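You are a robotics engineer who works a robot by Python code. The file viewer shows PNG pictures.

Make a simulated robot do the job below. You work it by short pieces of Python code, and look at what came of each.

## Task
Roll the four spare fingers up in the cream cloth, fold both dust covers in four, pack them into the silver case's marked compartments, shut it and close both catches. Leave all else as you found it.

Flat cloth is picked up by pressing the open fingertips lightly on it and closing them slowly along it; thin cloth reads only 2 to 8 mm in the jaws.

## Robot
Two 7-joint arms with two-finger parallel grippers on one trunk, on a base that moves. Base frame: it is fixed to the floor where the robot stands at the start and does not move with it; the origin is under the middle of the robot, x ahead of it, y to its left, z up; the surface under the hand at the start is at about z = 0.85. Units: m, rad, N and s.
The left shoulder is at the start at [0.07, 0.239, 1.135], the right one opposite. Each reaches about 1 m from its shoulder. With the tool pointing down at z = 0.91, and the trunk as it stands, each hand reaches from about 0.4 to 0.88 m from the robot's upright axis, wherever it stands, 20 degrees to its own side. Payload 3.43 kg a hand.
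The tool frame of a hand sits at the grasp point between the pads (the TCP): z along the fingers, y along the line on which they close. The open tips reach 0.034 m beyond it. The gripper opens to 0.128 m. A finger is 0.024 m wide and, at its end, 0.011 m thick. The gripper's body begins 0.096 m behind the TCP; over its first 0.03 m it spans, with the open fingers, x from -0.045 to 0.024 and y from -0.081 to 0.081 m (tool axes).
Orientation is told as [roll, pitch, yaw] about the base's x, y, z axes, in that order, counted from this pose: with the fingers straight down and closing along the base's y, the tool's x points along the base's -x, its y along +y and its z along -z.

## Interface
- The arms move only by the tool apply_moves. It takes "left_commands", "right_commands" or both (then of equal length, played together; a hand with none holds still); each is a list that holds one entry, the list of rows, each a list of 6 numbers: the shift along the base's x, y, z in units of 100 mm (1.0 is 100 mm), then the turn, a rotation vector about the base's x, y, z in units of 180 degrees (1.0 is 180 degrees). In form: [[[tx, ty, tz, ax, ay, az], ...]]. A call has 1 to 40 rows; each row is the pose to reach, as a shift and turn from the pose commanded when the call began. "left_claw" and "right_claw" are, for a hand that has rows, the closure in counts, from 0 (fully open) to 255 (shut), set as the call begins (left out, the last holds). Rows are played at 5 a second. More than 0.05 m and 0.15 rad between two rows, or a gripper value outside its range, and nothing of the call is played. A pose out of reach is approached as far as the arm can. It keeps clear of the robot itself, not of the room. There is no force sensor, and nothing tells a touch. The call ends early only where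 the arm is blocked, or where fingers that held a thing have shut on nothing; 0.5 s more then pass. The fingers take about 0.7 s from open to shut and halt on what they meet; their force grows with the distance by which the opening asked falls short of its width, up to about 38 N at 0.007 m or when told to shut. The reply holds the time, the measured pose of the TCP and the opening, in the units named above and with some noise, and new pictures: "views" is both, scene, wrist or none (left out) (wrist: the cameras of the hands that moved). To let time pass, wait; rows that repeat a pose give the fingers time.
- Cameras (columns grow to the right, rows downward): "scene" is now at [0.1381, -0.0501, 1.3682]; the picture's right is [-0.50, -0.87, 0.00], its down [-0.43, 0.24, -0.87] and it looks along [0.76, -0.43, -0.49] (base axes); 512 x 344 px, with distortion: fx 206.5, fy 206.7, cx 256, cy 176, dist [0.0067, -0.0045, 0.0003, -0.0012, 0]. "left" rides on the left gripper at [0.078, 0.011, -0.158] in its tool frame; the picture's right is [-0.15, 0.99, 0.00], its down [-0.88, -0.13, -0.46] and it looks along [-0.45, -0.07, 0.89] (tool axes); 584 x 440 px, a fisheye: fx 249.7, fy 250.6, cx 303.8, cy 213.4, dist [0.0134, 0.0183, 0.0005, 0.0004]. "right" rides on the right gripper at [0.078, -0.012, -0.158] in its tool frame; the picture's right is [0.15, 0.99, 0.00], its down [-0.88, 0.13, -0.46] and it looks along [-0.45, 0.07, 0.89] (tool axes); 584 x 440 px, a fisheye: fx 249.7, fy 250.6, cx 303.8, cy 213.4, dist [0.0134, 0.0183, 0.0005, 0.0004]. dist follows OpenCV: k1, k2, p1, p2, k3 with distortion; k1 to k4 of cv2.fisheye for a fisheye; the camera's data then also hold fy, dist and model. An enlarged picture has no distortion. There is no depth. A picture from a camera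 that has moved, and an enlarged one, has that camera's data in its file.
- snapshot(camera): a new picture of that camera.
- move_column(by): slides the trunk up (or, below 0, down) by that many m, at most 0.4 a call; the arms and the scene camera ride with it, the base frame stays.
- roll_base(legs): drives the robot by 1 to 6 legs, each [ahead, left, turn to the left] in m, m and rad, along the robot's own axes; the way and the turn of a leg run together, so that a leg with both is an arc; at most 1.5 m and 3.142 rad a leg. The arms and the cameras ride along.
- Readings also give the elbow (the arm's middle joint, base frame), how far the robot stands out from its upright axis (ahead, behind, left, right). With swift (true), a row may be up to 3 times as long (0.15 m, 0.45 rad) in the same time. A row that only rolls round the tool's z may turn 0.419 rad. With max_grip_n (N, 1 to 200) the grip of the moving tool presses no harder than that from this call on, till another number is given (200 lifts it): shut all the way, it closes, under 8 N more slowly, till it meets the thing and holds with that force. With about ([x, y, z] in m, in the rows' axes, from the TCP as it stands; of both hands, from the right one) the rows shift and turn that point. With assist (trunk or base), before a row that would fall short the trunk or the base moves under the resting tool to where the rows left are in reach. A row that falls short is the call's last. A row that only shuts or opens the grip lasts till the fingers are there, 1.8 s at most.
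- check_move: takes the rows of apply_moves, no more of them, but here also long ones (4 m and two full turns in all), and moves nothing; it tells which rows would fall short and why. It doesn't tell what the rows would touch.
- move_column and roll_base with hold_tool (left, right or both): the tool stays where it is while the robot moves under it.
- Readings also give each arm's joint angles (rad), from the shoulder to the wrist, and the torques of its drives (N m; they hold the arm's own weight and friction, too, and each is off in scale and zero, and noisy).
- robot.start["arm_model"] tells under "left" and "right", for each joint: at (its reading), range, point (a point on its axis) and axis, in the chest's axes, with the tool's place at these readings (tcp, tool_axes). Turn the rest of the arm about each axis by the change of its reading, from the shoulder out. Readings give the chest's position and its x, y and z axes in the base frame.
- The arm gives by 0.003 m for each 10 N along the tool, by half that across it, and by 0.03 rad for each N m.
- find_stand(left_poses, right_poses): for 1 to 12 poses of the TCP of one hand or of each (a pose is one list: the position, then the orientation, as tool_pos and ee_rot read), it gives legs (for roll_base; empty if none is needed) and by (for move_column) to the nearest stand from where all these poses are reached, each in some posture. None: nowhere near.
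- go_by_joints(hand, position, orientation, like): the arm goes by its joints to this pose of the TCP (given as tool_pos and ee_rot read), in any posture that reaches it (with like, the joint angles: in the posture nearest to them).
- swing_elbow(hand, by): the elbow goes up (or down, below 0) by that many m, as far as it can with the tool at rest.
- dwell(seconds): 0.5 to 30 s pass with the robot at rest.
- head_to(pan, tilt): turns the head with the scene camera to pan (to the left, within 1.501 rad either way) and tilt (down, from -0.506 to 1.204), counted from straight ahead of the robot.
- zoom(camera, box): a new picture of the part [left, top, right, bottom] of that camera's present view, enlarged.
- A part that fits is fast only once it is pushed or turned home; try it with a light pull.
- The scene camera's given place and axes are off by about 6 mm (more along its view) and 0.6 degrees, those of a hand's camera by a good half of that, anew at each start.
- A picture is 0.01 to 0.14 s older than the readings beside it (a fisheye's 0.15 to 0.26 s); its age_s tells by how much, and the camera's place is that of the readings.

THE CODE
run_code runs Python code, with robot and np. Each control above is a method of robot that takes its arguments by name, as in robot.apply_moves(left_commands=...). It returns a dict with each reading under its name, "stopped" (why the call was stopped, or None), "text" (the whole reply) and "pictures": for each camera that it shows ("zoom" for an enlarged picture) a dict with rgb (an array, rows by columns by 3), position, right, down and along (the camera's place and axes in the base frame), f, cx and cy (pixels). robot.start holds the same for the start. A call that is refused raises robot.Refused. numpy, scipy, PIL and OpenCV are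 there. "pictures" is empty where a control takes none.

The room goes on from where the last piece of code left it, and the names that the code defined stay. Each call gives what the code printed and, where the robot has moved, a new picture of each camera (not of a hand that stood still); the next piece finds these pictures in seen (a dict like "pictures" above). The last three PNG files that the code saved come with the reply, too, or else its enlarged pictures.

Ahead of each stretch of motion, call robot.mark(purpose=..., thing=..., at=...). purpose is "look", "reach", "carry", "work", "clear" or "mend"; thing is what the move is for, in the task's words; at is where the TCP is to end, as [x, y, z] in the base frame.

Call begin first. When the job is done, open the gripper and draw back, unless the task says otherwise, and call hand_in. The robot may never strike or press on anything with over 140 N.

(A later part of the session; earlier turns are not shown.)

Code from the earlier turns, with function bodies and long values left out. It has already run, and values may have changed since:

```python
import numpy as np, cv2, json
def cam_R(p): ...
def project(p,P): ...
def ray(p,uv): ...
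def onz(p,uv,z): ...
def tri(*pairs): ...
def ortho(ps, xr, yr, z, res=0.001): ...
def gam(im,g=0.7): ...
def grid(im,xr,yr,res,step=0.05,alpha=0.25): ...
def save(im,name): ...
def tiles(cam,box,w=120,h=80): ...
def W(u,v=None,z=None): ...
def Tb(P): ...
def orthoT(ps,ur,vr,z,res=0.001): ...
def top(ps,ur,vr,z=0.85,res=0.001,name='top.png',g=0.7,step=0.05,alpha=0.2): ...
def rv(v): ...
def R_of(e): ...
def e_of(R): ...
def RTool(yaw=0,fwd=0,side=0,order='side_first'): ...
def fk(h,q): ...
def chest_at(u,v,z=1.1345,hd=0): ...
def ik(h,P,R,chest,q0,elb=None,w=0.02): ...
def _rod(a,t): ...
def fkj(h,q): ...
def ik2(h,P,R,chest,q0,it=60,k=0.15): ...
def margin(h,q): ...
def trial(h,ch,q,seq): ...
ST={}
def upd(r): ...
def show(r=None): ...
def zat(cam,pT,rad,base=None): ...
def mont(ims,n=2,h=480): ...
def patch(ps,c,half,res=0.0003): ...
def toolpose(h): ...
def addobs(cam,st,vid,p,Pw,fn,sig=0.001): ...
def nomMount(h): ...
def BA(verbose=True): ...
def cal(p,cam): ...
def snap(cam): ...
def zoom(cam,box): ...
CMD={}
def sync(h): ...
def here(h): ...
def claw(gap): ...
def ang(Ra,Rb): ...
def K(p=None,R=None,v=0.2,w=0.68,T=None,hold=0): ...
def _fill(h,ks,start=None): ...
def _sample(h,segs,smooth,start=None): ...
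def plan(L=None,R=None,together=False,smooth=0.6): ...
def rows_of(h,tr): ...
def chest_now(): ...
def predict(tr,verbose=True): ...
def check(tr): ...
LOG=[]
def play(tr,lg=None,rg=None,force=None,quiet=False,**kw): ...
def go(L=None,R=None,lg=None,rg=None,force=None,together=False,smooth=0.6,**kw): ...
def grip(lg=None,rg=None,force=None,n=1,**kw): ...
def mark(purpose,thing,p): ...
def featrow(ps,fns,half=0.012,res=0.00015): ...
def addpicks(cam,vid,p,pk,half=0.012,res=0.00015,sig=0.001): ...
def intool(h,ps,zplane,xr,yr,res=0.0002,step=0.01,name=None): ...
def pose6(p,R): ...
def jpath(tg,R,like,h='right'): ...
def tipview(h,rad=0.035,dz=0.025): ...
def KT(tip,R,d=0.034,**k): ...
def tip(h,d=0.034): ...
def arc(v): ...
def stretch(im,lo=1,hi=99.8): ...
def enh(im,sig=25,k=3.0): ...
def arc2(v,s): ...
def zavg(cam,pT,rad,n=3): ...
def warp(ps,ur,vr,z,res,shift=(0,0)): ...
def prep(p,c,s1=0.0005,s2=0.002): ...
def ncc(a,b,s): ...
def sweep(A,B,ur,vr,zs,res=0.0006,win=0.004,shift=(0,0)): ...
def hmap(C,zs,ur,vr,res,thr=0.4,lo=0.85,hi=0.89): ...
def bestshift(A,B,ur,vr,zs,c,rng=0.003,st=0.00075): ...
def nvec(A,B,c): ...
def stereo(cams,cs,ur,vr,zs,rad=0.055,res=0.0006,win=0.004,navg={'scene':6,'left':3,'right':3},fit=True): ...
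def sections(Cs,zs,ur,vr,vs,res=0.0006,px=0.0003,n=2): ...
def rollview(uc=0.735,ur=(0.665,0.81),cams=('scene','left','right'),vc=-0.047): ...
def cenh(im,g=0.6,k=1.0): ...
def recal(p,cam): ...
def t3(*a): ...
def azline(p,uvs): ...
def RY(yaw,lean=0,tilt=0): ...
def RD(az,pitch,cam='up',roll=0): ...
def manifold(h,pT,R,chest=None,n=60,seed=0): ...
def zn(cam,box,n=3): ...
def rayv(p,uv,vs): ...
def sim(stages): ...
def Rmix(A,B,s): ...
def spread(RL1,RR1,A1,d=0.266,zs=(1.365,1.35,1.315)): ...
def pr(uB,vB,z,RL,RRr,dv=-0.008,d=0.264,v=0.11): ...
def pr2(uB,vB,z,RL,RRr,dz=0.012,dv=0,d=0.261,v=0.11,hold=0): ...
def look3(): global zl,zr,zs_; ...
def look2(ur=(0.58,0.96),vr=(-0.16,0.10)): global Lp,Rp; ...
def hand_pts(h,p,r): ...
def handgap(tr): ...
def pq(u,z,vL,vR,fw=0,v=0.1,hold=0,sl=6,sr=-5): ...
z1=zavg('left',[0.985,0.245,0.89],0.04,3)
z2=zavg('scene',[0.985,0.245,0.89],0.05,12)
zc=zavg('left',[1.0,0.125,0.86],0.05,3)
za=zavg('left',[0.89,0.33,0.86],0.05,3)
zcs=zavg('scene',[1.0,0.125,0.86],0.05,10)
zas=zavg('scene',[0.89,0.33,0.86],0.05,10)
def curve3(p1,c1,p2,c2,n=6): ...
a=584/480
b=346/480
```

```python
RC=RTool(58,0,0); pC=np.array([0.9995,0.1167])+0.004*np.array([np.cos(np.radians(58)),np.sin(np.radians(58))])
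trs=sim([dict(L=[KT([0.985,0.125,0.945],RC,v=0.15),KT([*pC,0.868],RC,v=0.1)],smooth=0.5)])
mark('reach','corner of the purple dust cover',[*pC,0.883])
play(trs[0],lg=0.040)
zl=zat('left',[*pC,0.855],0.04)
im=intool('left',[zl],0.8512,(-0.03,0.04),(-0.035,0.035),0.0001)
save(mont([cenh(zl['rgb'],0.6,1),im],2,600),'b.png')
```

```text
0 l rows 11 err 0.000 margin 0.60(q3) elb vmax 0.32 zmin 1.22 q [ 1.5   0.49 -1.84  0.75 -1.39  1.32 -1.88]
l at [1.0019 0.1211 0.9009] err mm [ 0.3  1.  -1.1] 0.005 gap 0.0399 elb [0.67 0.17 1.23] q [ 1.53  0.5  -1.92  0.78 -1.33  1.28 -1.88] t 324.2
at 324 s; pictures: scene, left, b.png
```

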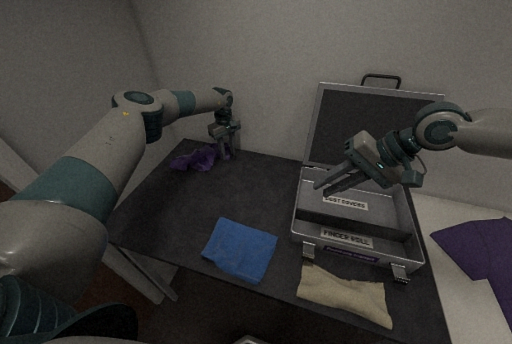

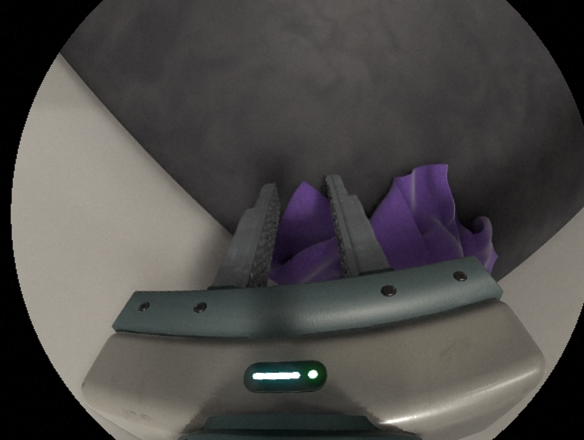

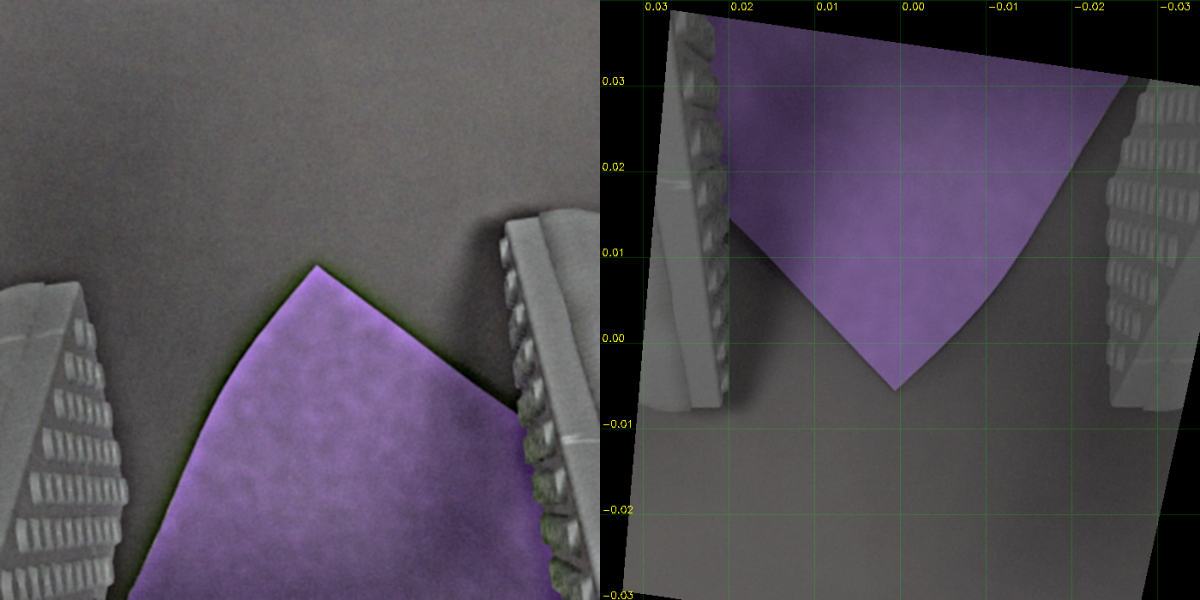

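```python
dg=np.array([np.cos(np.radians(58)),np.sin(np.radians(58))]); dy=np.array([-dg[1],dg[0]])
pC2=pC-0.001*dg+0.0012*dy
go(L=[KT([*pC2,0.8485],RC,v=0.04)],smooth=0.3)
grip(lg=0,force=25)
zl=tipview('left',0.035)
save(mont([cenh(zl['rgb'],0.6,1)],2,500),'b.png')
```

```text
l at [1.0001 0.121  0.8836] err mm [0.  1.1 1.1] 0.005 gap 0.0399 elb [0.67 0.17 1.22] q [ 1.52  0.49 -1.97  0.76 -1.29  1.24 -1.89] t 325.3
l at [1.     0.1201 0.8836] err mm [-0.1  0.3  1.1] 0.005 gap 0.0017 elb [0.68 0.17 1.22] q [ 1.52  0.48 -1.97  0.76 -1.29  1.25 -1.89] t 327.6
at 328 s; pictures: scene, left, b.png
```

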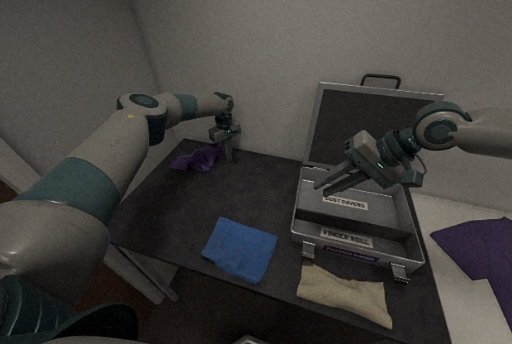

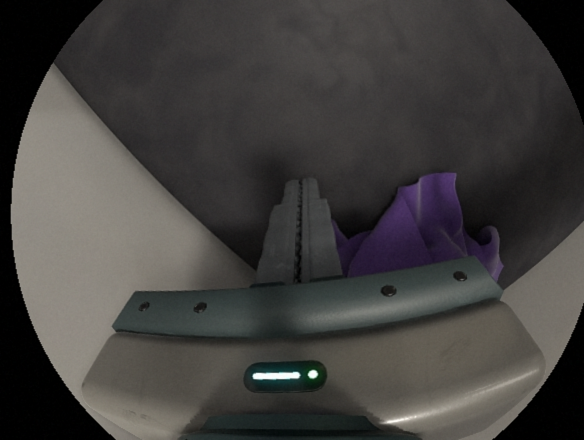

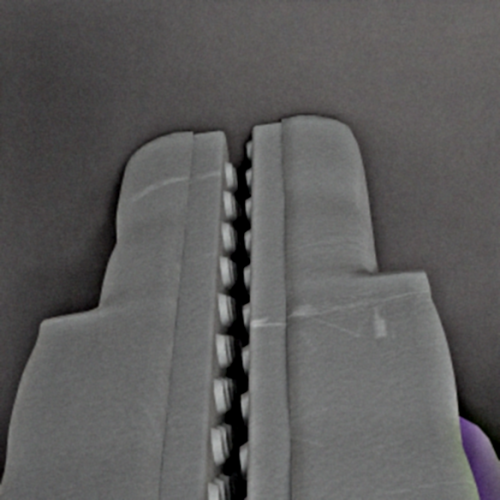

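```python
RH=RD(-95,42,'up'); RGr=RD(85,20,'up')
st=dict(L=[KT([0.995,0.122,0.93],RC,v=0.12),KT([0.94,0.11,1.15],Rmix(RC,RH,0.5),v=0.17),KT([0.86,0.03,1.365],RH,v=0.15)],
        R=[KT([0.74,-0.27,1.06],CMD['right'][1],T=1.2),KT([0.82,-0.15,1.08],RGr,v=0.15)],together=False)
trs=sim([st]); print(handgap(trs[0]).min()); print(check(trs[0]))
```

```text
0 l rows 22 err 0.000 margin 0.22(q6) elb vmax 0.28 zmin 1.22 q [ 2.03  0.79 -1.56  1.02 -0.63  1.75 -1.12]
0 r rows 22 err 0.000 margin 0.47(q4) elb vmax -0.70 zmin 1.21 q [ 1.45  0.62 -1.63  1.82  2.23 -0.37  2.29]
   arms min dist 0.460  tips dist 0.336..0.513
0.314
every row is in reach
at 328 s; pictures: scene
```

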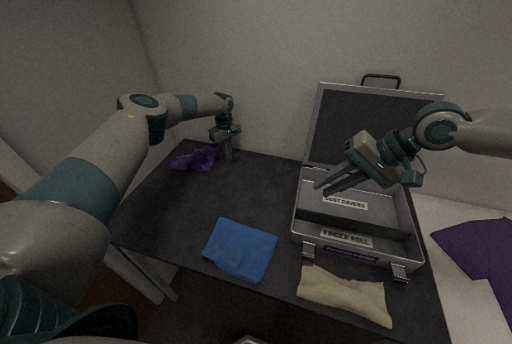

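```python
mark('carry','purple dust cover: hang it by one corner',[0.862,0.055,1.388])
play(trs[0])
zs_=zn('scene',[150,20,330,230],4); zr=zn('right',[200,0,420,220],2)
save(mont([cenh(zs_['rgb'],0.55),cenh(zr['rgb'],0.55)],2,700),'a.png')
```

```text
l at [0.8625 0.0558 1.3872] err mm [ 0.3  0.6 -0.6] 0.003 gap 0.0013 elb [0.57 0.28 1.41] q [ 2.05  0.8  -1.62  1.04 -0.59  1.73 -1.14] t 333.3
r at [ 0.8164 -0.1811  1.0915] err mm [-0.8  0.8 -0.1] 0.002 gap 0.0241 elb [ 0.65 -0.7   1.24] q [ 1.54  0.61 -1.76  1.83  2.46 -0.28  2.11] t 333.3
at 337 s; pictures: scene, right, left, a.png
```

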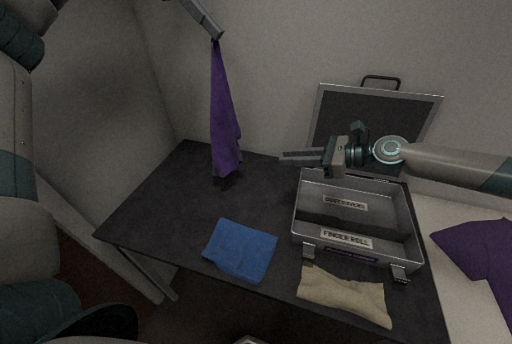

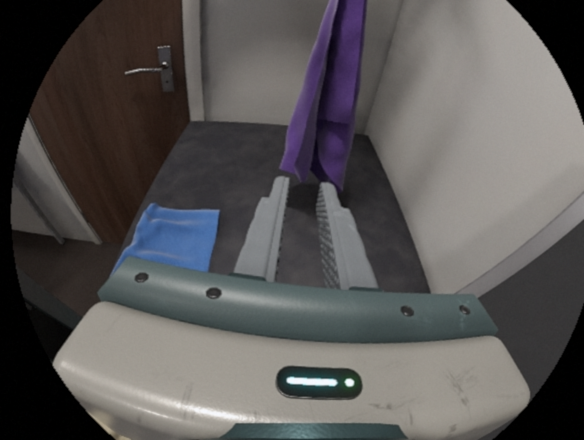

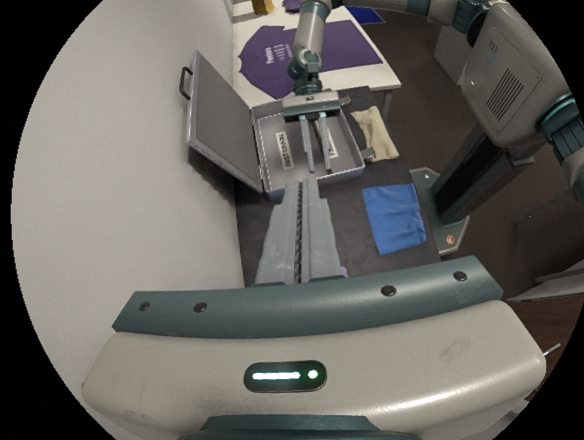

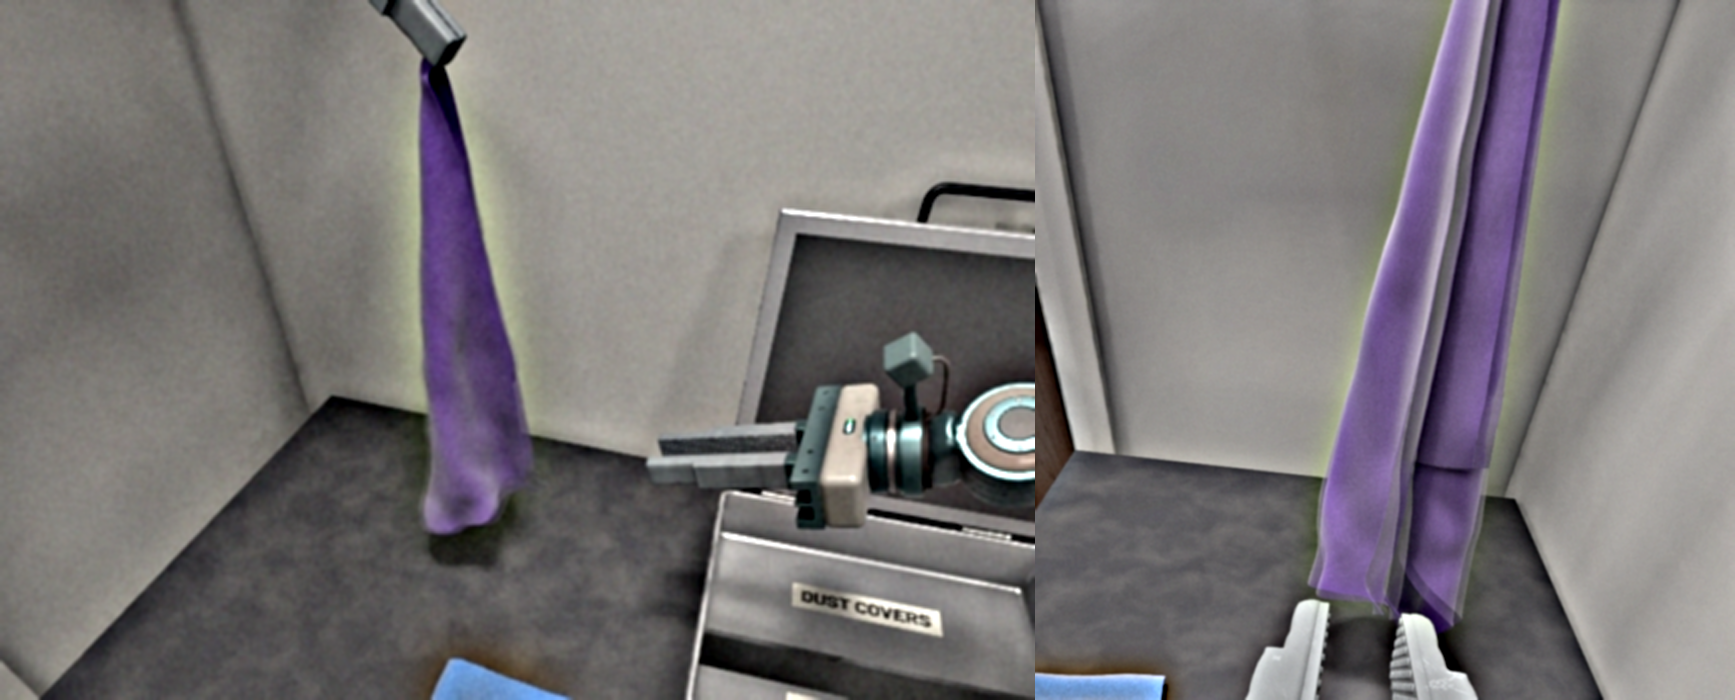

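```python
import time
time.sleep(1.5)
zr=zoom('right',[260,60,400,210]); zs_=zn('scene',[190,100,270,190],3); zr2=zoom('right',[260,60,400,210])
save(mont([cenh(zr['rgb'],0.5),cenh(zr2['rgb'],0.5),cenh(zs_['rgb'],0.5)],3,600),'a.png')
```

```text
at 339 s; pictures: none, as the robot has not moved
```

View /workdir/runs/start0/a.png

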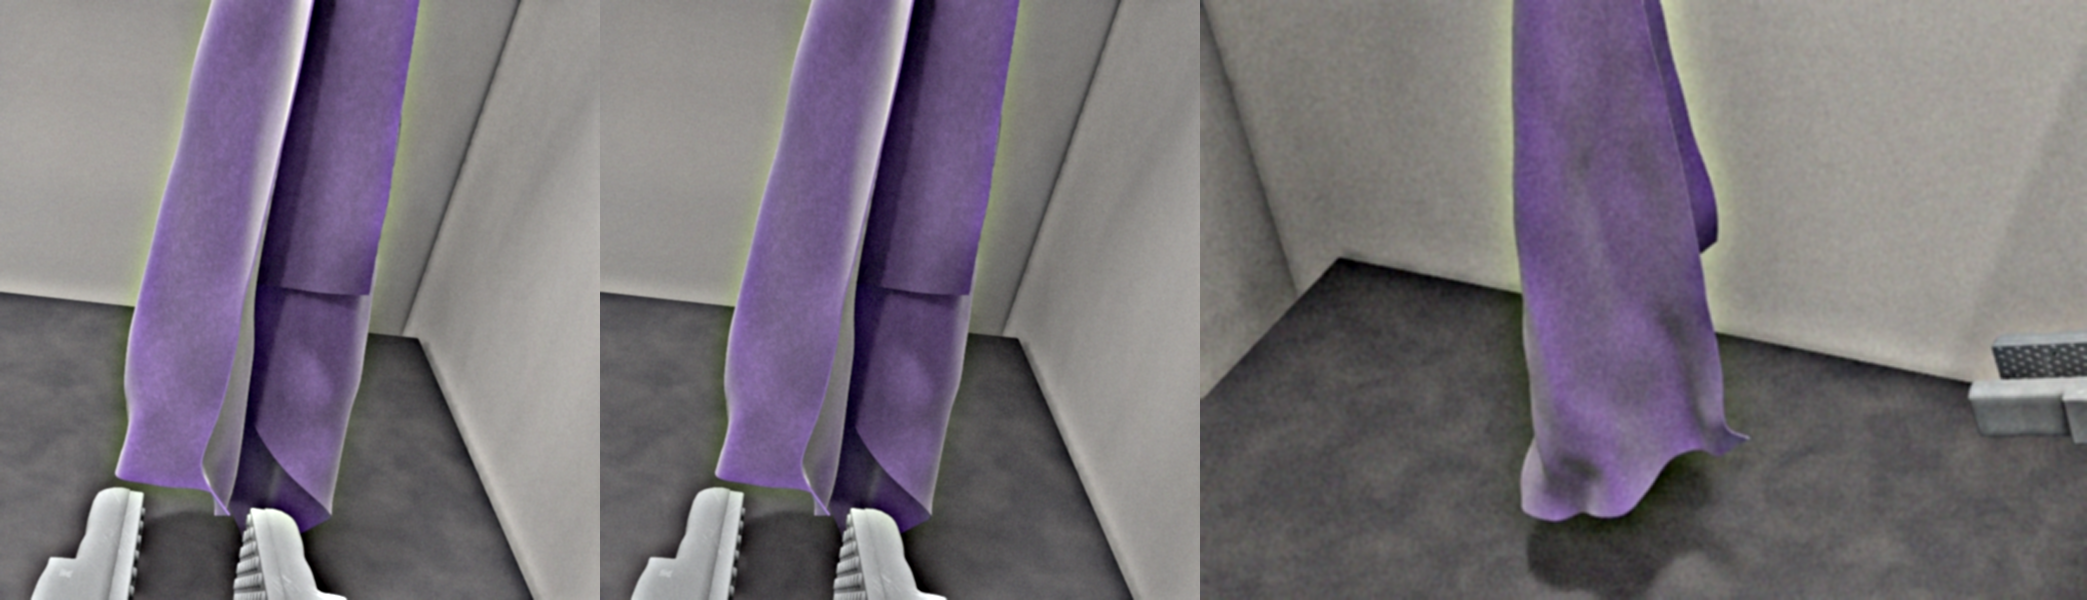

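```python
a=584/600; b=346/600
print('short',t3((zr2,(362*a,295*a)),(zs_,(516*b,240*b))))
print('long',t3((zr2,(230*a,515*a)),(zs_,(548*b,438*b))))
z1=zn('right',[315,105,365,155],3); z2=zn('scene',[220,115,260,150],6); z3=zn('scene',[195,20,240,70],6)
save(mont([cenh(z1['rgb'],0.5),cenh(z2['rgb'],0.5),cenh(z3['rgb'],0.5)],3,500),'b.png')
```

```text
short (array([0.8922, 0.0059, 1.0752]), array([0.0002, 0.0002]))
long (array([ 0.8542, -0.0213,  0.9813]), array([0.0012, 0.0012]))
at 339 s; pictures: b.png
```

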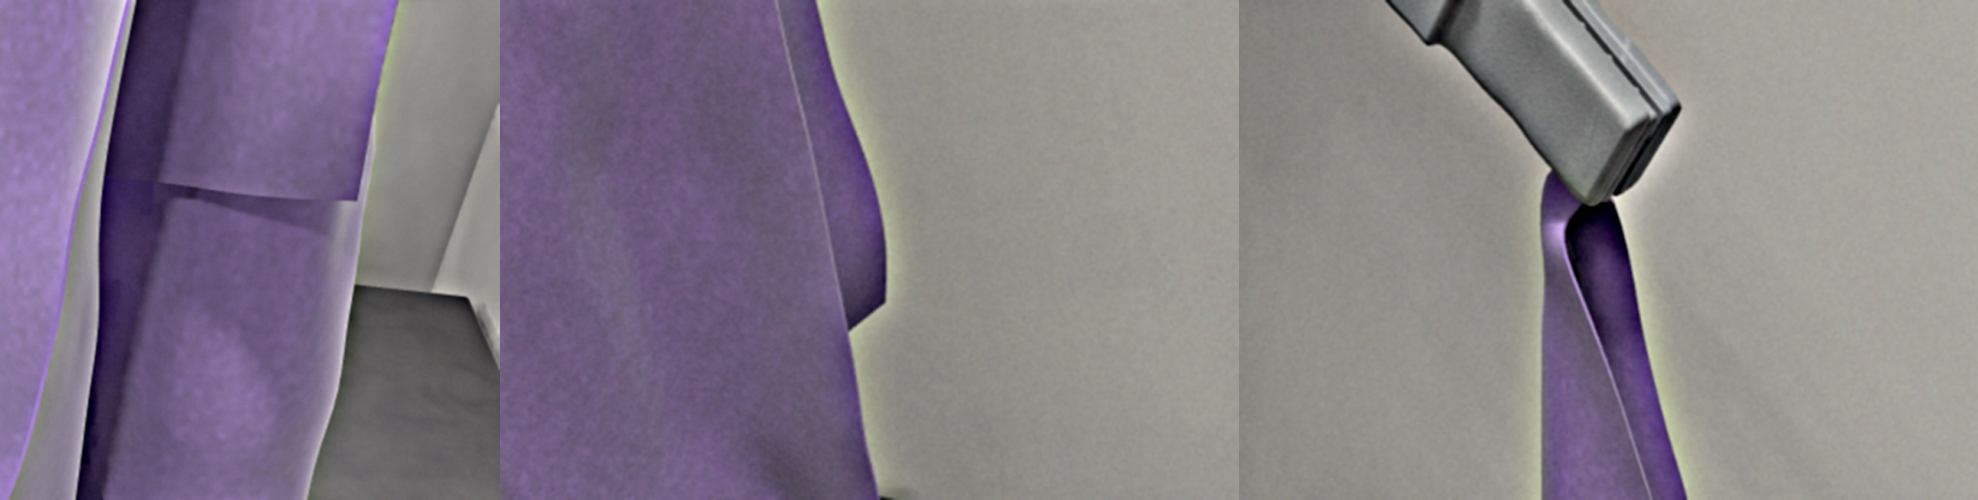

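View /workdir/runs/start0/b.png

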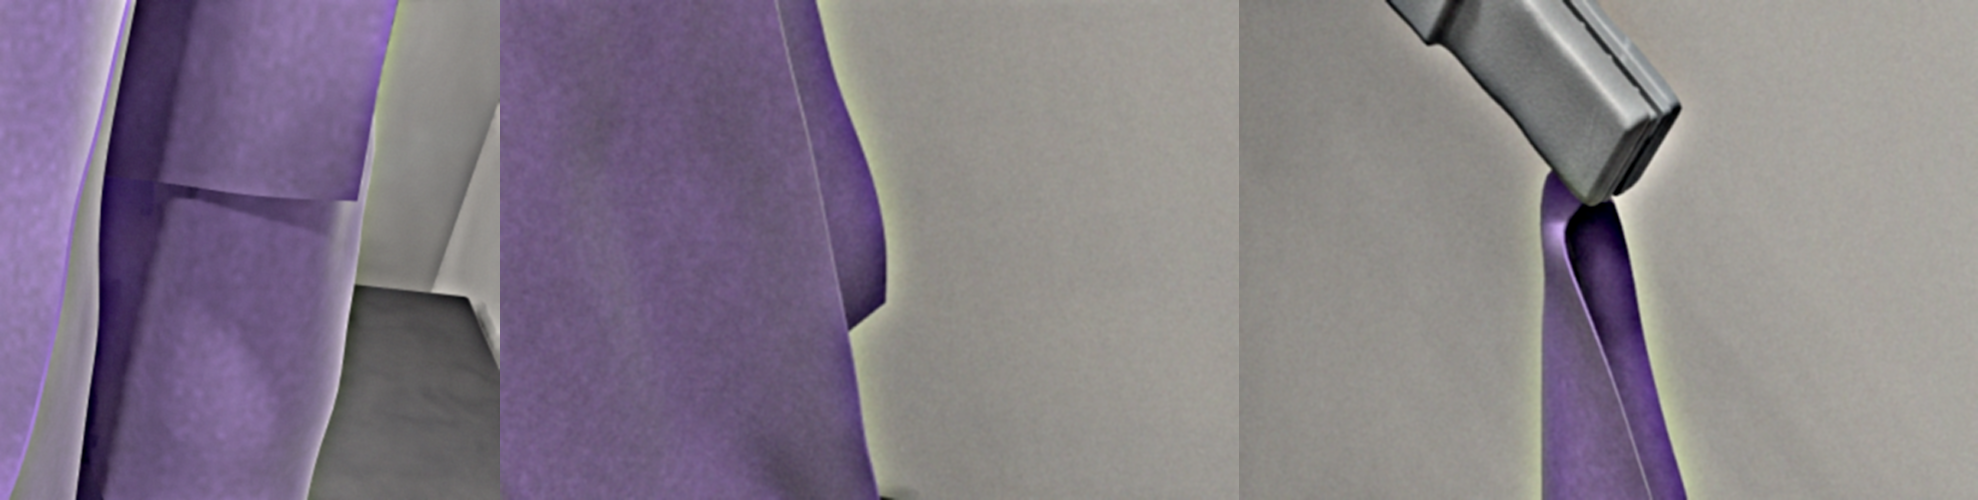

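```python
print({k:v for k,v in ST.items() if 'stand' in k or 'out' in k or 'ahead' in k or 'base' in k})
print(LOG[-1][-900:])
a=584/500; b=346/500
print(curve3(z2,np.array([(385,303),(350,329)])*b,z1,np.array([(357,201),(260,194),(170,183),(105,180)])*a,3))
print(curve3(z1,np.array([(357,201),(370,120),(385,50)])*a,z2,np.array([(385,303),(386,250),(372,170),(320,0)])*b,4))
for nm,RH2 in(('-130',RD(-130,42)),('-120r',RD(-110,45,'up',25)),('-90r50',RD(-80,48,'up',50)),('-60r',RD(-50,52,'up',85))):
    print(nm,'y az',np.degrees(np.arctan2(*Tb(RH2[:,1])[[1,0]])).round(0),'y',Tb(RH2[:,1]).round(2),'-x',Tb(-RH2[:,0]).round(2))
    sim([dict(L=[KT([0.78,0.03,1.365],RH2)])])
print('now y',Tb(RH[:,1]).round(2))
for az,p in((110,[0.80,0.0,1.08]),(125,[0.78,0.02,1.08]),(135,[0.76,0.03,1.08])):
    print(az); sim([dict(R=[KT(p,RD(az,20,'up'))])])
```

```text
{'stands out': [0.72, 0.3, 0.6, 0.53], "left joints allow a turn about the tool's z of": [1.92, -4.538], "right joints allow a turn about the tool's z of": [1.222, -5.585]}
.838, 1.3]
left_finger_gap: 0.0013
left_joint angles: [2.053, 0.801, -1.618, 1.045, -0.593, 1.726, -1.14]
left_joint torques: [25.87, -6.65, 9.46, 1.21, 1.06, -0.49, -0.31]
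left_elbow: [0.611, 0.171, 1.406]
right_tool_pos: [0.7697, -0.3268, 1.0915]
right_ee_rot: [0.004, 1.22, -1.838]
right_finger_gap: 0.0241
right_joint angles: [1.545, 0.607, -1.763, 1.834, 2.456, -0.284, 2.108]
right_joint torques: [24.2, -0.88, 10.87, -0.66, 0.13, 0.51, -0.04]
right_elbow: [0.513, -0.81, 1.243]
left joints allow a turn about the tool's z of: [1.92, -4.538]
right joints allow a turn about the tool's z of: [1.222, -5.585]
trunk travel left (down, up): [-0.735, 0.205]
robot x, y, heading: [0.164, -0.2777, -0.181]
stands out: [0.72, 0.3, 0.6, 0.53]
chest position: [0.1705, -0.2799, 1.2582]
chest axes: [[0.9829, -0.1839, -0.0045], [0.1839, 0.9829, -0.0008], [0.0046, 0.0, 1.0]]
head pan, tilt: [0.302, 0.782]
[[0.8899 0.0043 1.0761 0.0001]
 [0.8859 0.0073 1.0744 0.0001]
 [0.8818 0.0102 1.0728 0.0001]]
[[0.895  0.0062 1.0754 0.0001]
 [0.8933 0.0049 1.0847 0.0001]
 [0.8922 0.0047 1.0934 0.0001]
 [0.8917 0.0053 1.1012 0.0001]]
-130 y az 140.0 y [-0.77  0.64  0.  ] -x [ 0.43  0.51 -0.74]
0 l rows 8 err 0.027 margin 0.03(q6) elb vmax 0.28 zmin 1.40 q [ 2.16  0.65 -1.94  0.94 -0.33  1.98 -1.66]
-120r y az 142.0 y [-0.75  0.59 -0.3 ] -x [ 0.62  0.46 -0.64]
0 l rows 8 err 0.000 margin 0.14(q6) elb vmax 0.30 zmin 1.39 q [ 2.03  0.85 -1.51  1.21 -0.59  1.87 -1.62]
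-90r50 y az 148.0 y [-0.73  0.45 -0.51] -x [ 0.67  0.6  -0.43]
0 l rows 9 err 0.000 margin 0.29(q6) elb vmax 0.35 zmin 1.38 q [ 2.1   1.03 -1.48  1.55 -0.79  1.54 -1.52]
-60r y az 136.0 y [-0.57  0.55 -0.61] -x [ 0.72  0.69 -0.05]
0 l rows 11 err 0.000 margin 0.29(q6) elb vmax 0.36 zmin 1.40 q [ 2.21  1.08 -1.49  1.81 -1.08  1.43 -1.47]
now y [-1.    0.09  0.  ]
110
0 r rows 7 err 0.000 margin 0.41(q5) elb vmax -0.52 zmin 1.17 q [ 1.35  0.17 -1.43  1.28  2.43 -0.9   1.91]
125
0 r rows 9 err 0.000 margin 0.38(q2) elb vmax -0.44 zmin 1.17 q [ 1.34 -0.02 -1.35  0.95  2.44 -1.28  1.73]
135
0 r rows 10 err 0.000 margin 0.24(q2) elb vmax -0.38 zmin 1.17 q [ 1.36 -0.16 -1.33  0.72  2.44 -1.52  1.61]
at 339 s; pictures: none, as the robot has not moved
```

```python
def lidgap(tr,h):
    # lid: plane from hinge (0.995,0.925) to top (1.06,1.225), v -0.56..-0.205 ; case rim box
    P=np.array([[0.985+0.065*s+du,v,0.925+0.3*s] for s in np.linspace(0,1,16) for v in np.linspace(-0.56,-0.205,20) for du in(0,)]+
               [[u,-0.224+(u-0.677)*0.037,0.923] for u in np.linspace(0.677,0.98,20)])
    g=[]
    for p,r in tr[h]:
        a,ra=hand_pts(h,p,r); a=np.array([Tb(x) for x in a]); g.append((np.linalg.norm(a[:,None]-P[None],axis=-1)-ra[:,None]).min())
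    return np.round(g,3)
uN,uF=0.725,1.005
sA=dict(L=[KT([0.78,0.03,1.365],RD(-115,42,'up',10))],R=[KT([0.795,0.01,1.08],RD(120,20))])
sB=dict(L=[KT([uN,-0.14,1.27],RD(-90,55))],R=[KT([uF,-0.14,1.27],RTool(-20,-40,-35))])
sC=dict(L=[KT([uN,-0.02,1.18],RD(-90,70)),KT([uN,0.115,1.0],RTool(85,0,5))],R=[KT([uF,-0.02,1.18],RTool(-10,-35,-38)),KT([uF,0.115,1.0],RTool(-10,-30,-42))])
sD=dict(L=[KT([uN,-0.10,0.867],RTool(85,0,-20))],R=[KT([uF,-0.10,0.867],RTool(-5,-25,-15))])
trs=sim([sA,sB,sC,sD])
for t in trs: print(lidgap(t,'right').min(),handgap(t).min())
```

```text
0 l rows 8 err 0.000 margin 0.09(q6) elb vmax 0.29 zmin 1.40 q [ 2.02  0.82 -1.55  1.14 -0.52  1.92 -1.45]
0 r rows 8 err 0.000 margin 0.38(q5) elb vmax -0.47 zmin 1.17 q [ 1.34  0.04 -1.37  1.03  2.45 -1.18  1.77]
   arms min dist 0.342  tips dist 0.286..0.338
1 l rows 17 err 0.000 margin 0.09(q6) elb vmax 0.31 zmin 1.39 q [ 2.13  0.84 -1.67  1.92 -0.83  1.2  -0.5 ]
1 r rows 17 err 0.000 margin 0.44(q5) elb vmax -0.47 zmin 1.17 q [ 1.78  0.29 -1.41  1.38  1.45 -0.97  1.3 ]
   arms min dist 0.198  tips dist 0.209..0.285
2 l rows 13 err 0.000 margin 0.47(q4) elb vmax 0.37 zmin 1.30 q [ 1.85  1.15 -1.89  2.04 -1.45  1.4  -0.79]
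2 r rows 13 err 0.000 margin 0.07(q2) elb vmax -0.31 zmin 1.19 q [ 1.39 -0.34 -1.41  0.58  1.48 -0.69  0.78]
   arms min dist 0.188  tips dist 0.280..0.280
3 l rows 10 err 0.000 margin 0.41(q4) elb vmax 0.37 zmin 1.25 q [ 1.58  0.36 -1.98  1.92 -1.7   1.54 -0.07]
3 r rows 10 err 0.000 margin 0.07(q2) elb vmax -0.31 zmin 1.17 q [ 1.37 -0.02 -1.66  1.01  1.16 -0.95  1.19]
   arms min dist 0.127  tips dist 0.280..0.280
0.034 0.196
0.034 0.104
0.062 0.107
0.005 0.014
at 339 s; pictures: none, as the robot has not moved
```

```python
_chest_now=chest_now
def with_base(du,dv,dyaw,dz=0):
    c,C=_chest_now(); return (c+W([du,dv,0])-W([0,0,0])+[0,0,dz],rv([0,0,np.radians(dyaw)])@C)
sB=dict(L=[KT([uN,-0.15,1.27],RD(-90,55))],R=[KT([uF,-0.15,1.27],RTool(-20,-40,-35))])
sC=dict(L=[KT([uN,0.03,1.17],RD(-90,70)),KT([uN,0.13,1.0],RTool(85,-3,-5))],R=[KT([uF,0.03,1.17],RTool(-10,-30,-35)),KT([uF,0.13,1.0],RTool(-15,-22,-38))])
sD=dict(L=[KT([uN,-0.09,0.867],RTool(85,-6,-15))],R=[KT([uF,-0.09,0.867],RTool(-20,-18,-8))])
for bb in((0,0,12),(0.05,0,10),(0.08,0,0),(0.03,0.0,18)):
    chest_now=lambda: with_base(*bb)
    print(bb); trs=sim([sA,sB,sC,sD]); print([ (lidgap(t,'right').min(),handgap(t).min()) for t in trs[3:]])
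chest_now=_chest_now
```

```text
(0, 0, 12)
0 l rows 8 err 0.003 margin 0.03(q6) elb vmax 0.24 zmin 1.41 q [ 1.98  0.47 -1.57  0.86 -0.5   1.98 -1.6 ]
0 r rows 8 err 0.000 margin 0.37(q5) elb vmax -0.50 zmin 1.17 q [ 1.33  0.37 -1.39  1.32  2.47 -1.02  1.84]
   arms min dist 0.342  tips dist 0.286..0.338
1 l rows 17 err 0.001 margin 0.03(q6) elb vmax 0.28 zmin 1.42 q [ 2.13  0.55 -1.73  1.75 -0.72  1.13 -0.67]
1 r rows 17 err 0.000 margin 0.42(q5) elb vmax -0.50 zmin 1.17 q [ 1.8   0.61 -1.44  1.6   1.4  -1.01  1.43]
   arms min dist 0.198  tips dist 0.209..0.285
2 l rows 14 err 0.000 margin 0.54(q3) elb vmax 0.34 zmin 1.35 q [ 1.91  0.77 -2.01  1.95 -1.51  1.34 -0.73]
2 r rows 14 err 0.000 margin 0.33(q2) elb vmax -0.31 zmin 1.20 q [ 1.43 -0.08 -1.44  0.78  1.44 -0.82  1.16]
   arms min dist 0.175  tips dist 0.280..0.280
3 l rows 10 err 0.000 margin 0.51(q4) elb vmax 0.34 zmin 1.27 q [ 1.62  0.19 -2.    1.88 -1.78  1.41 -0.12]
3 r rows 10 err 0.000 margin 0.33(q2) elb vmax -0.31 zmin 1.18 q [ 1.4   0.16 -1.64  1.07  1.23 -1.14  1.53]
   arms min dist 0.160  tips dist 0.280..0.281
[(np.float64(0.018), np.float64(0.043))]
(0.05, 0, 10)
0 l rows 8 err 0.000 margin 0.13(q6) elb vmax 0.30 zmin 1.40 q [ 1.99  0.67 -1.51  1.18 -0.48  1.88 -1.45]
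0 r rows 8 err 0.000 margin 0.40(q4) elb vmax -0.52 zmin 1.17 q [ 1.33  0.37 -1.43  1.48  2.43 -0.9   1.92]
   arms min dist 0.342  tips dist 0.286..0.338
1 l rows 17 err 0.000 margin 0.13(q6) elb vmax 0.32 zmin 1.40 q [ 2.15  0.66 -1.67  1.94 -0.77  1.11 -0.52]
1 r rows 17 err 0.000 margin 0.45(q5) elb vmax -0.52 zmin 1.17 q [ 1.86  0.61 -1.49  1.75  1.37 -1.    1.57]
   arms min dist 0.198  tips dist 0.209..0.285
2 l rows 14 err 0.000 margin 0.37(q4) elb vmax 0.37 zmin 1.34 q [ 1.89  0.91 -1.96  2.14 -1.57  1.41 -0.63]
2 r rows 14 err 0.000 margin 0.36(q2) elb vmax -0.34 zmin 1.21 q [ 1.45 -0.05 -1.52  1.01  1.34 -0.8   1.4 ]
   arms min dist 0.175  tips dist 0.280..0.280
3 l rows 10 err 0.000 margin 0.32(q4) elb vmax 0.37 zmin 1.25 q [ 1.59  0.25 -1.98  2.06 -1.83  1.48  0.04]
3 r rows 10 err 0.000 margin 0.36(q2) elb vmax -0.34 zmin 1.19 q [ 1.41  0.17 -1.69  1.26  1.19 -1.17  1.69]
   arms min dist 0.160  tips dist 0.280..0.281
[(np.float64(0.018), np.float64(0.043))]
(0.08, 0, 0)
0 l rows 8 err 0.000 margin 0.19(q6) elb vmax 0.34 zmin 1.38 q [ 2.06  0.99 -1.51  1.47 -0.47  1.82 -1.31]
0 r rows 8 err 0.000 margin 0.43(q5) elb vmax -0.52 zmin 1.16 q [ 1.33  0.16 -1.44  1.42  2.41 -0.93  1.92]
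   arms min dist 0.342  tips dist 0.286..0.338
1 l rows 17 err 0.000 margin 0.20(q6) elb vmax 0.35 zmin 1.38 q [ 2.18  0.9  -1.61  2.15 -0.84  1.14 -0.31]
1 r rows 17 err 0.000 margin 0.47(q5) elb vmax -0.52 zmin 1.16 q [ 1.86  0.4  -1.48  1.7   1.38 -0.96  1.57]
   arms min dist 0.198  tips dist 0.209..0.285
2 l rows 14 err 0.000 margin 0.16(q4) elb vmax 0.39 zmin 1.29 q [ 1.85  1.24 -1.86  2.36 -1.61  1.55 -0.55]
2 r rows 14 err 0.000 margin 0.12(q2) elb vmax -0.33 zmin 1.21 q [ 1.45 -0.28 -1.53  0.89  1.39 -0.8   1.32]
   arms min dist 0.175  tips dist 0.280..0.280
3 l rows 10 err 0.000 margin 0.10(q4) elb vmax 0.39 zmin 1.22 q [ 1.51  0.46 -1.94  2.27 -1.89  1.59  0.22]
3 r rows 10 err 0.000 margin 0.13(q2) elb vmax -0.33 zmin 1.19 q [ 1.42 -0.05 -1.72  1.17  1.21 -1.15  1.65]
   arms min dist 0.160  tips dist 0.280..0.281
[(np.float64(0.018), np.float64(0.043))]
(0.03, 0.0, 18)
0 l rows 8 err 0.000 margin 0.03(q6) elb vmax 0.25 zmin 1.41 q [ 1.97  0.39 -1.52  0.88 -0.49  1.98 -1.59]
0 r rows 8 err 0.000 margin 0.36(q4) elb vmax -0.52 zmin 1.17 q [ 1.33  0.56 -1.42  1.55  2.46 -0.86  1.91]
   arms min dist 0.342  tips dist 0.286..0.338
1 l rows 17 err 0.000 margin 0.04(q6) elb vmax 0.29 zmin 1.42 q [ 2.13  0.46 -1.7   1.77 -0.69  1.11 -0.68]
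1 r rows 17 err 0.000 margin 0.42(q5) elb vmax -0.52 zmin 1.17 q [ 1.86  0.78 -1.48  1.8   1.35 -1.04  1.57]
   arms min dist 0.198  tips dist 0.209..0.285
2 l rows 14 err 0.000 margin 0.54(q3) elb vmax 0.34 zmin 1.36 q [ 1.92  0.66 -2.02  1.97 -1.5   1.3  -0.73]
2 r rows 14 err 0.000 margin 0.55(q2) elb vmax -0.35 zmin 1.21 q [ 1.45  0.15 -1.51  1.12  1.29 -0.81  1.47]
   arms min dist 0.175  tips dist 0.280..0.280
3 l rows 10 err 0.000 margin 0.48(q2) elb vmax 0.34 zmin 1.27 q [ 1.63  0.08 -2.01  1.89 -1.77  1.39 -0.1 ]
3 r rows 10 err 0.000 margin 0.56(q2) elb vmax -0.35 zmin 1.19 q [ 1.4   0.36 -1.67  1.34  1.17 -1.18  1.73]
   arms min dist 0.160  tips dist 0.280..0.281
[(np.float64(0.018), np.float64(0.043))]
at 339 s; pictures: none, as the robot has not moved
```

```python
RH2=RD(-110,45,'up',20); RGr=RD(115,17,'up')
st=dict(L=[KT([0.78,0.03,1.365],RH2,T=2.0)],R=[KT([0.835,-0.09,1.105],RGr,T=2.0)],smooth=1.0)
trs=sim([st]); print(lidgap(trs[0],'right').min())
mark('reach','second corner of the purple dust cover',[0.849,-0.12,1.115])
play(trs[0],rg=0.030)
time.sleep(1.5)
```

```text
0 l rows 15 err 0.000 margin 0.14(q6) elb vmax 0.30 zmin 1.40 q [ 2.04  0.85 -1.54  1.21 -0.58  1.86 -1.54]
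0 r rows 15 err 0.000 margin 0.40(q5) elb vmax -0.55 zmin 1.15 q [ 1.29  0.23 -1.23  1.13  2.41 -1.24  1.82]
   arms min dist 0.429  tips dist 0.292..0.339
0.017
l at [0.7879 0.0534 1.3883] err mm [-0.4  0.8 -0.7] 0.003 gap 0.0013 elb [0.55 0.3  1.4 ] q [ 2.05  0.86 -1.53  1.21 -0.57  1.87 -1.53] t 342.4
r at [ 0.8477 -0.1187  1.1151] err mm [-1.   0.8  0.2] 0.006 gap 0.03 elb [ 0.7  -0.56  1.16] q [ 1.32  0.24 -1.26  1.16  2.45 -1.21  1.82] t 342.4
at 343 s; pictures: scene, right, left
```

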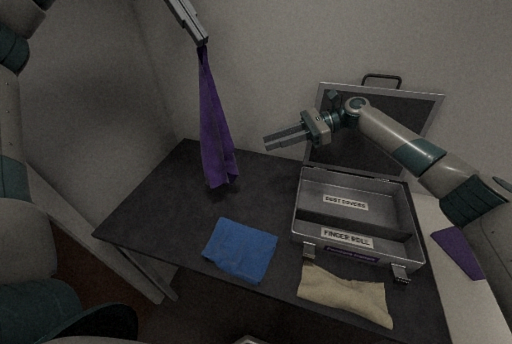

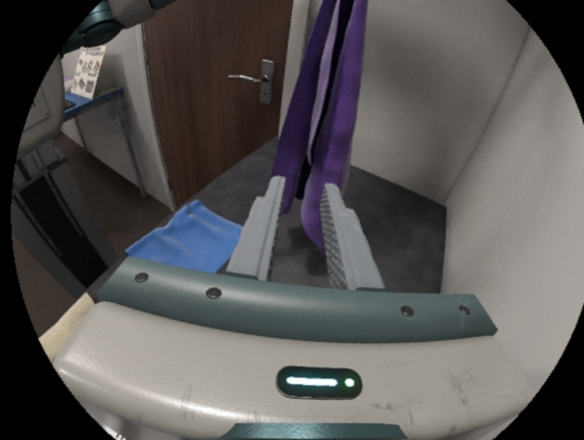

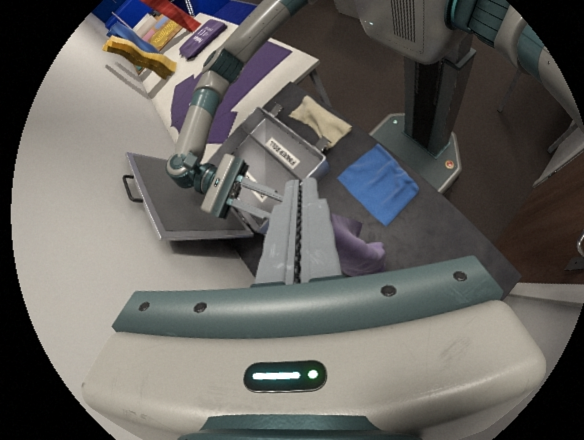

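```python
time.sleep(1.0)
z1=zat('right',[0.80,-0.005,1.085],0.05); z2=zavg('scene',[0.80,-0.005,1.085],0.06,4)
save(mont([cenh(z1['rgb'],0.5),cenh(z2['rgb'],0.5)],3,600),'a.png')
```

```text
at 343 s; pictures: a.png
```

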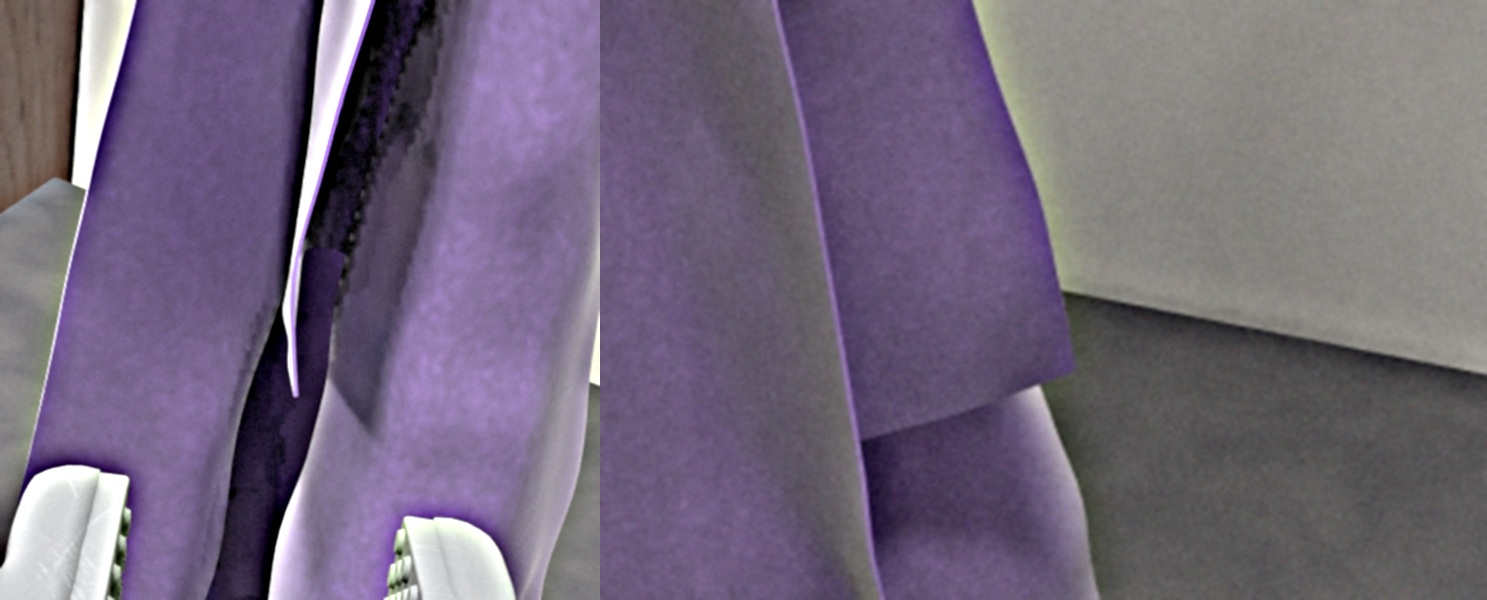

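```python
a=584/600; b=346/600
X,e=t3((z1,(296*a,397*a)),(z2,(474*b,371*b))); print('corner',X,e)
print('edge up',curve3(z1,np.array([(296,397),(296,280),(330,140),(372,0)])*a,z2,np.array([(474,371),(445,230),(410,110),(372,0)])*b,5))
o=Tb(z1['position']); print('cam',o,'ray az',np.degrees(np.arctan2(*(X-o)[[1,0]])))
# bottom edge: scene ray against the vertical plane seen edge-on
n=np.cross(X-o,[0,0,1]); os_=Tb(z2['position'])
for p in((440,385),(350,417),(263,440)):
    d=Tb(ray(z2,np.array(p)*b)[0]); print((os_+d*((X-os_)@n)/(d@n)).round(4))
print('long edge',curve3(z1,np.array([(28,470),(85,190),(135,0)])*a,z2,np.array([(283,600),(262,440),(225,250),(178,0)])*b,4))
print(tip('right'))
```

```text
corner [ 0.8031 -0.0078  1.0747] [0.0015 0.0015]
edge up [[ 0.8039 -0.0077  1.0763  0.    ]
 [ 0.8008 -0.0075  1.0941  0.    ]
 [ 0.8005 -0.0054  1.1102  0.0001]
 [ 0.8008 -0.0024  1.125   0.0001]
 [ 0.8013  0.0011  1.1386  0.    ]]
cam [ 0.892  -0.2364  1.2346] ray az 111.24211030756221
[ 0.8013 -0.0031  1.0703]
[0.7958 0.011  1.0644]
[0.7905 0.0247 1.0602]
long edge [[ 0.7573 -0.0002  1.0472  0.0121]
 [ 0.7515  0.0036  1.066   0.0001]
 [ 0.7551  0.0055  1.097   0.0001]
 [ 0.7585  0.0089  1.1234  0.0001]]
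[ 0.835 -0.09   1.105]
at 343 s; pictures: none, as the robot has not moved
```

```python
RGr=RD(111,17,'up'); tg=np.array([0.7950,0.0055,1.0785]); zd=Tb(RGr[:,2])
go(R=[KT(tg-zd*0.04,RGr,v=0.1),KT(tg,RGr,v=0.06)],rg=0.020,smooth=0.4)
z1=tipview('right',0.035); z2=zavg('scene',[0.80,-0.005,1.085],0.05,3)
save(mont([cenh(z1['rgb'],0.5),cenh(z2['rgb'],0.5)],3,500),'a.png')
```

```text
r at [ 0.8061 -0.0244  1.0884] err mm [-0.5  0.5 -0. ] 0.006 gap 0.0201 elb [ 0.69 -0.52  1.14] q [ 1.27  0.14 -1.31  1.27  2.34 -0.96  1.93] t 345.1
at 345 s; pictures: scene, right, a.png
```

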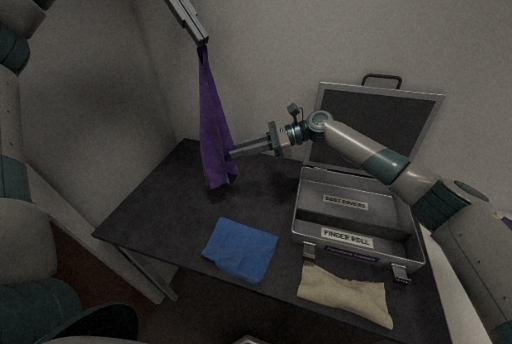

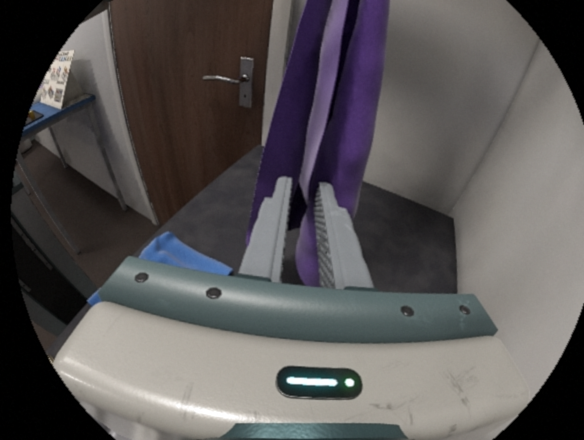

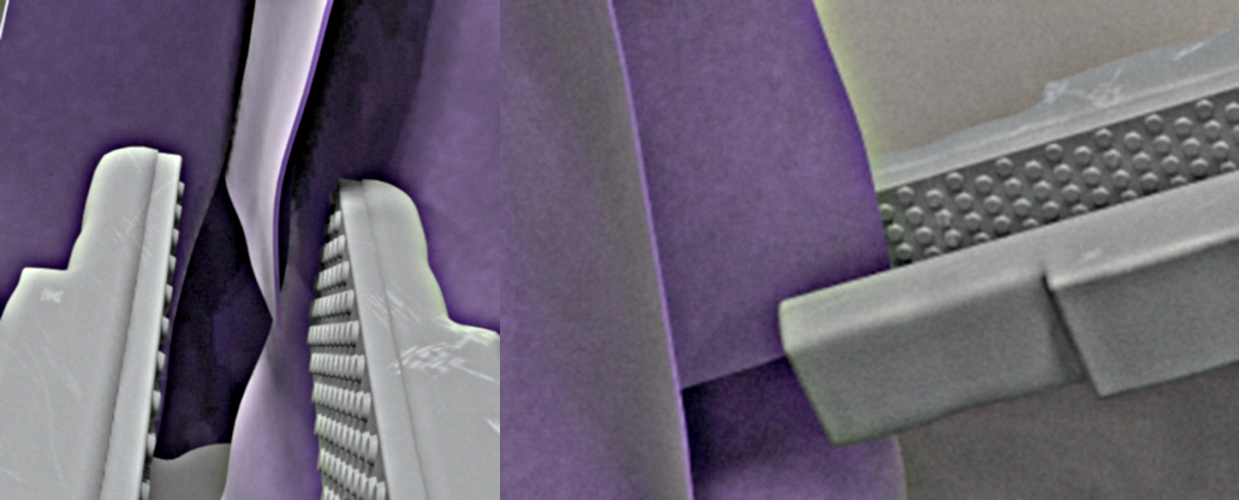

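```python
grip(rg=0,force=25)
z1=tipview('right',0.035); save(mont([cenh(z1['rgb'],0.5)],3,450),'a.png')
A0=tip('left'); B0=tip('right'); print(A0,B0,np.linalg.norm(A0-B0))
RL0,RR0=CMD['left'][1],CMD['right'][1]
RL1=RD(-92,52); RR1=RTool(-25,-40,-35); A1=np.array([0.725,-0.135,1.285]); d0=0.284
Ls=[];Rs=[]
for s,zz in zip((0.25,0.5,0.75,1),(1.365,1.35,1.32,1.285)):
    A=A0+(A1-A0)*s; A[2]=zz; th=np.radians(3+87*s)
    Ls.append(KT(A,Rmix(RL0,RL1,s))); Rs.append(KT(A+(d0-0.008*s)*np.array([np.sin(th),0,-np.cos(th)])+[0,-0.02*(1-s),0],Rmix(RR0,RR1,s),v=0.15))
trs=sim([dict(L=Ls,R=Rs)]); print(lidgap(trs[0],'right'),handgap(trs[0]).min())
```

```text
r at [ 0.8065 -0.0242  1.0881] err mm [-0.1  0.6 -0.3] 0.004 gap 0.0017 elb [ 0.69 -0.52  1.14] q [ 1.28  0.15 -1.33  1.27  2.36 -0.94  1.92] t 346.6
[0.78  0.03  1.365] [0.795  0.0055 1.0785] 0.28793662497153777
0 l rows 17 err 0.000 margin 0.15(q6) elb vmax 0.31 zmin 1.40 q [ 2.14  0.86 -1.66  1.88 -0.76  1.21 -0.58]
0 r rows 17 err 0.000 margin 0.49(q2) elb vmax -0.49 zmin 1.14 q [ 1.81  0.28 -1.4   1.37  1.47 -0.99  1.39]
   arms min dist 0.197  tips dist 0.272..0.287
[0.069 0.065 0.058 0.051 0.048 0.042 0.054 0.059 0.064 0.068 0.076 0.083 0.086 0.083 0.085 0.088 0.088] 0.115
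at 347 s; pictures: scene, right, a.png
```

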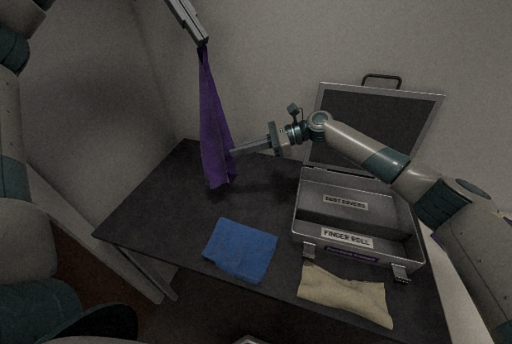

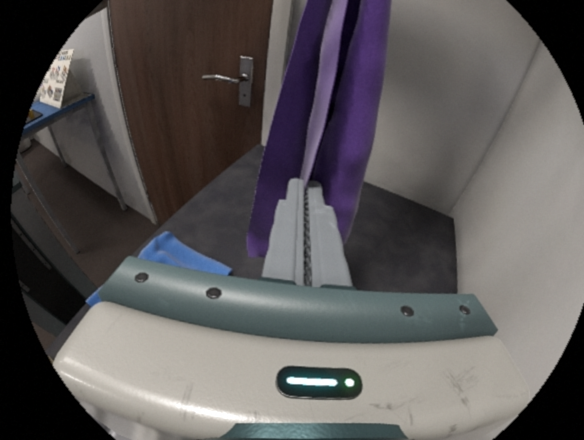

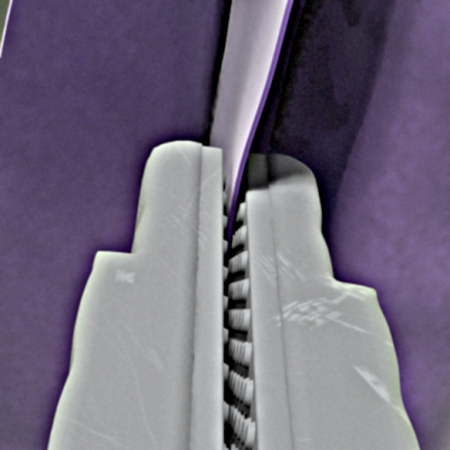

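```python
mark('work','purple dust cover: spread it by two corners',[0.983,-0.154,1.306])
play(trs[0])
time.sleep(1.0)
z1=zn('scene',[215,40,330,230],2); z2=zn('left',[100,60,420,330],1); z3=zn('right',[150,0,450,260],1)
save(mont([cenh(z1['rgb'],0.5),cenh(z2['rgb'],0.6),cenh(z3['rgb'],0.6)],3,520),'a.png')
```

```text
l at [ 0.726  -0.1132  1.3113] err mm [ 0.3  0.9 -0.5] 0.005 gap 0.0013 elb [0.54 0.3  1.42] q [ 2.17  0.87 -1.7   1.89 -0.74  1.19 -0.6 ] t 350.4
r at [ 0.9824 -0.1533  1.3059] err mm [-0.7  1.2 -0.4] 0.005 gap 0.0017 elb [ 0.68 -0.57  1.39] q [ 1.89  0.28 -1.54  1.38  1.56 -0.9   1.42] t 350.4
at 353 s; pictures: scene, right, left, a.png
```

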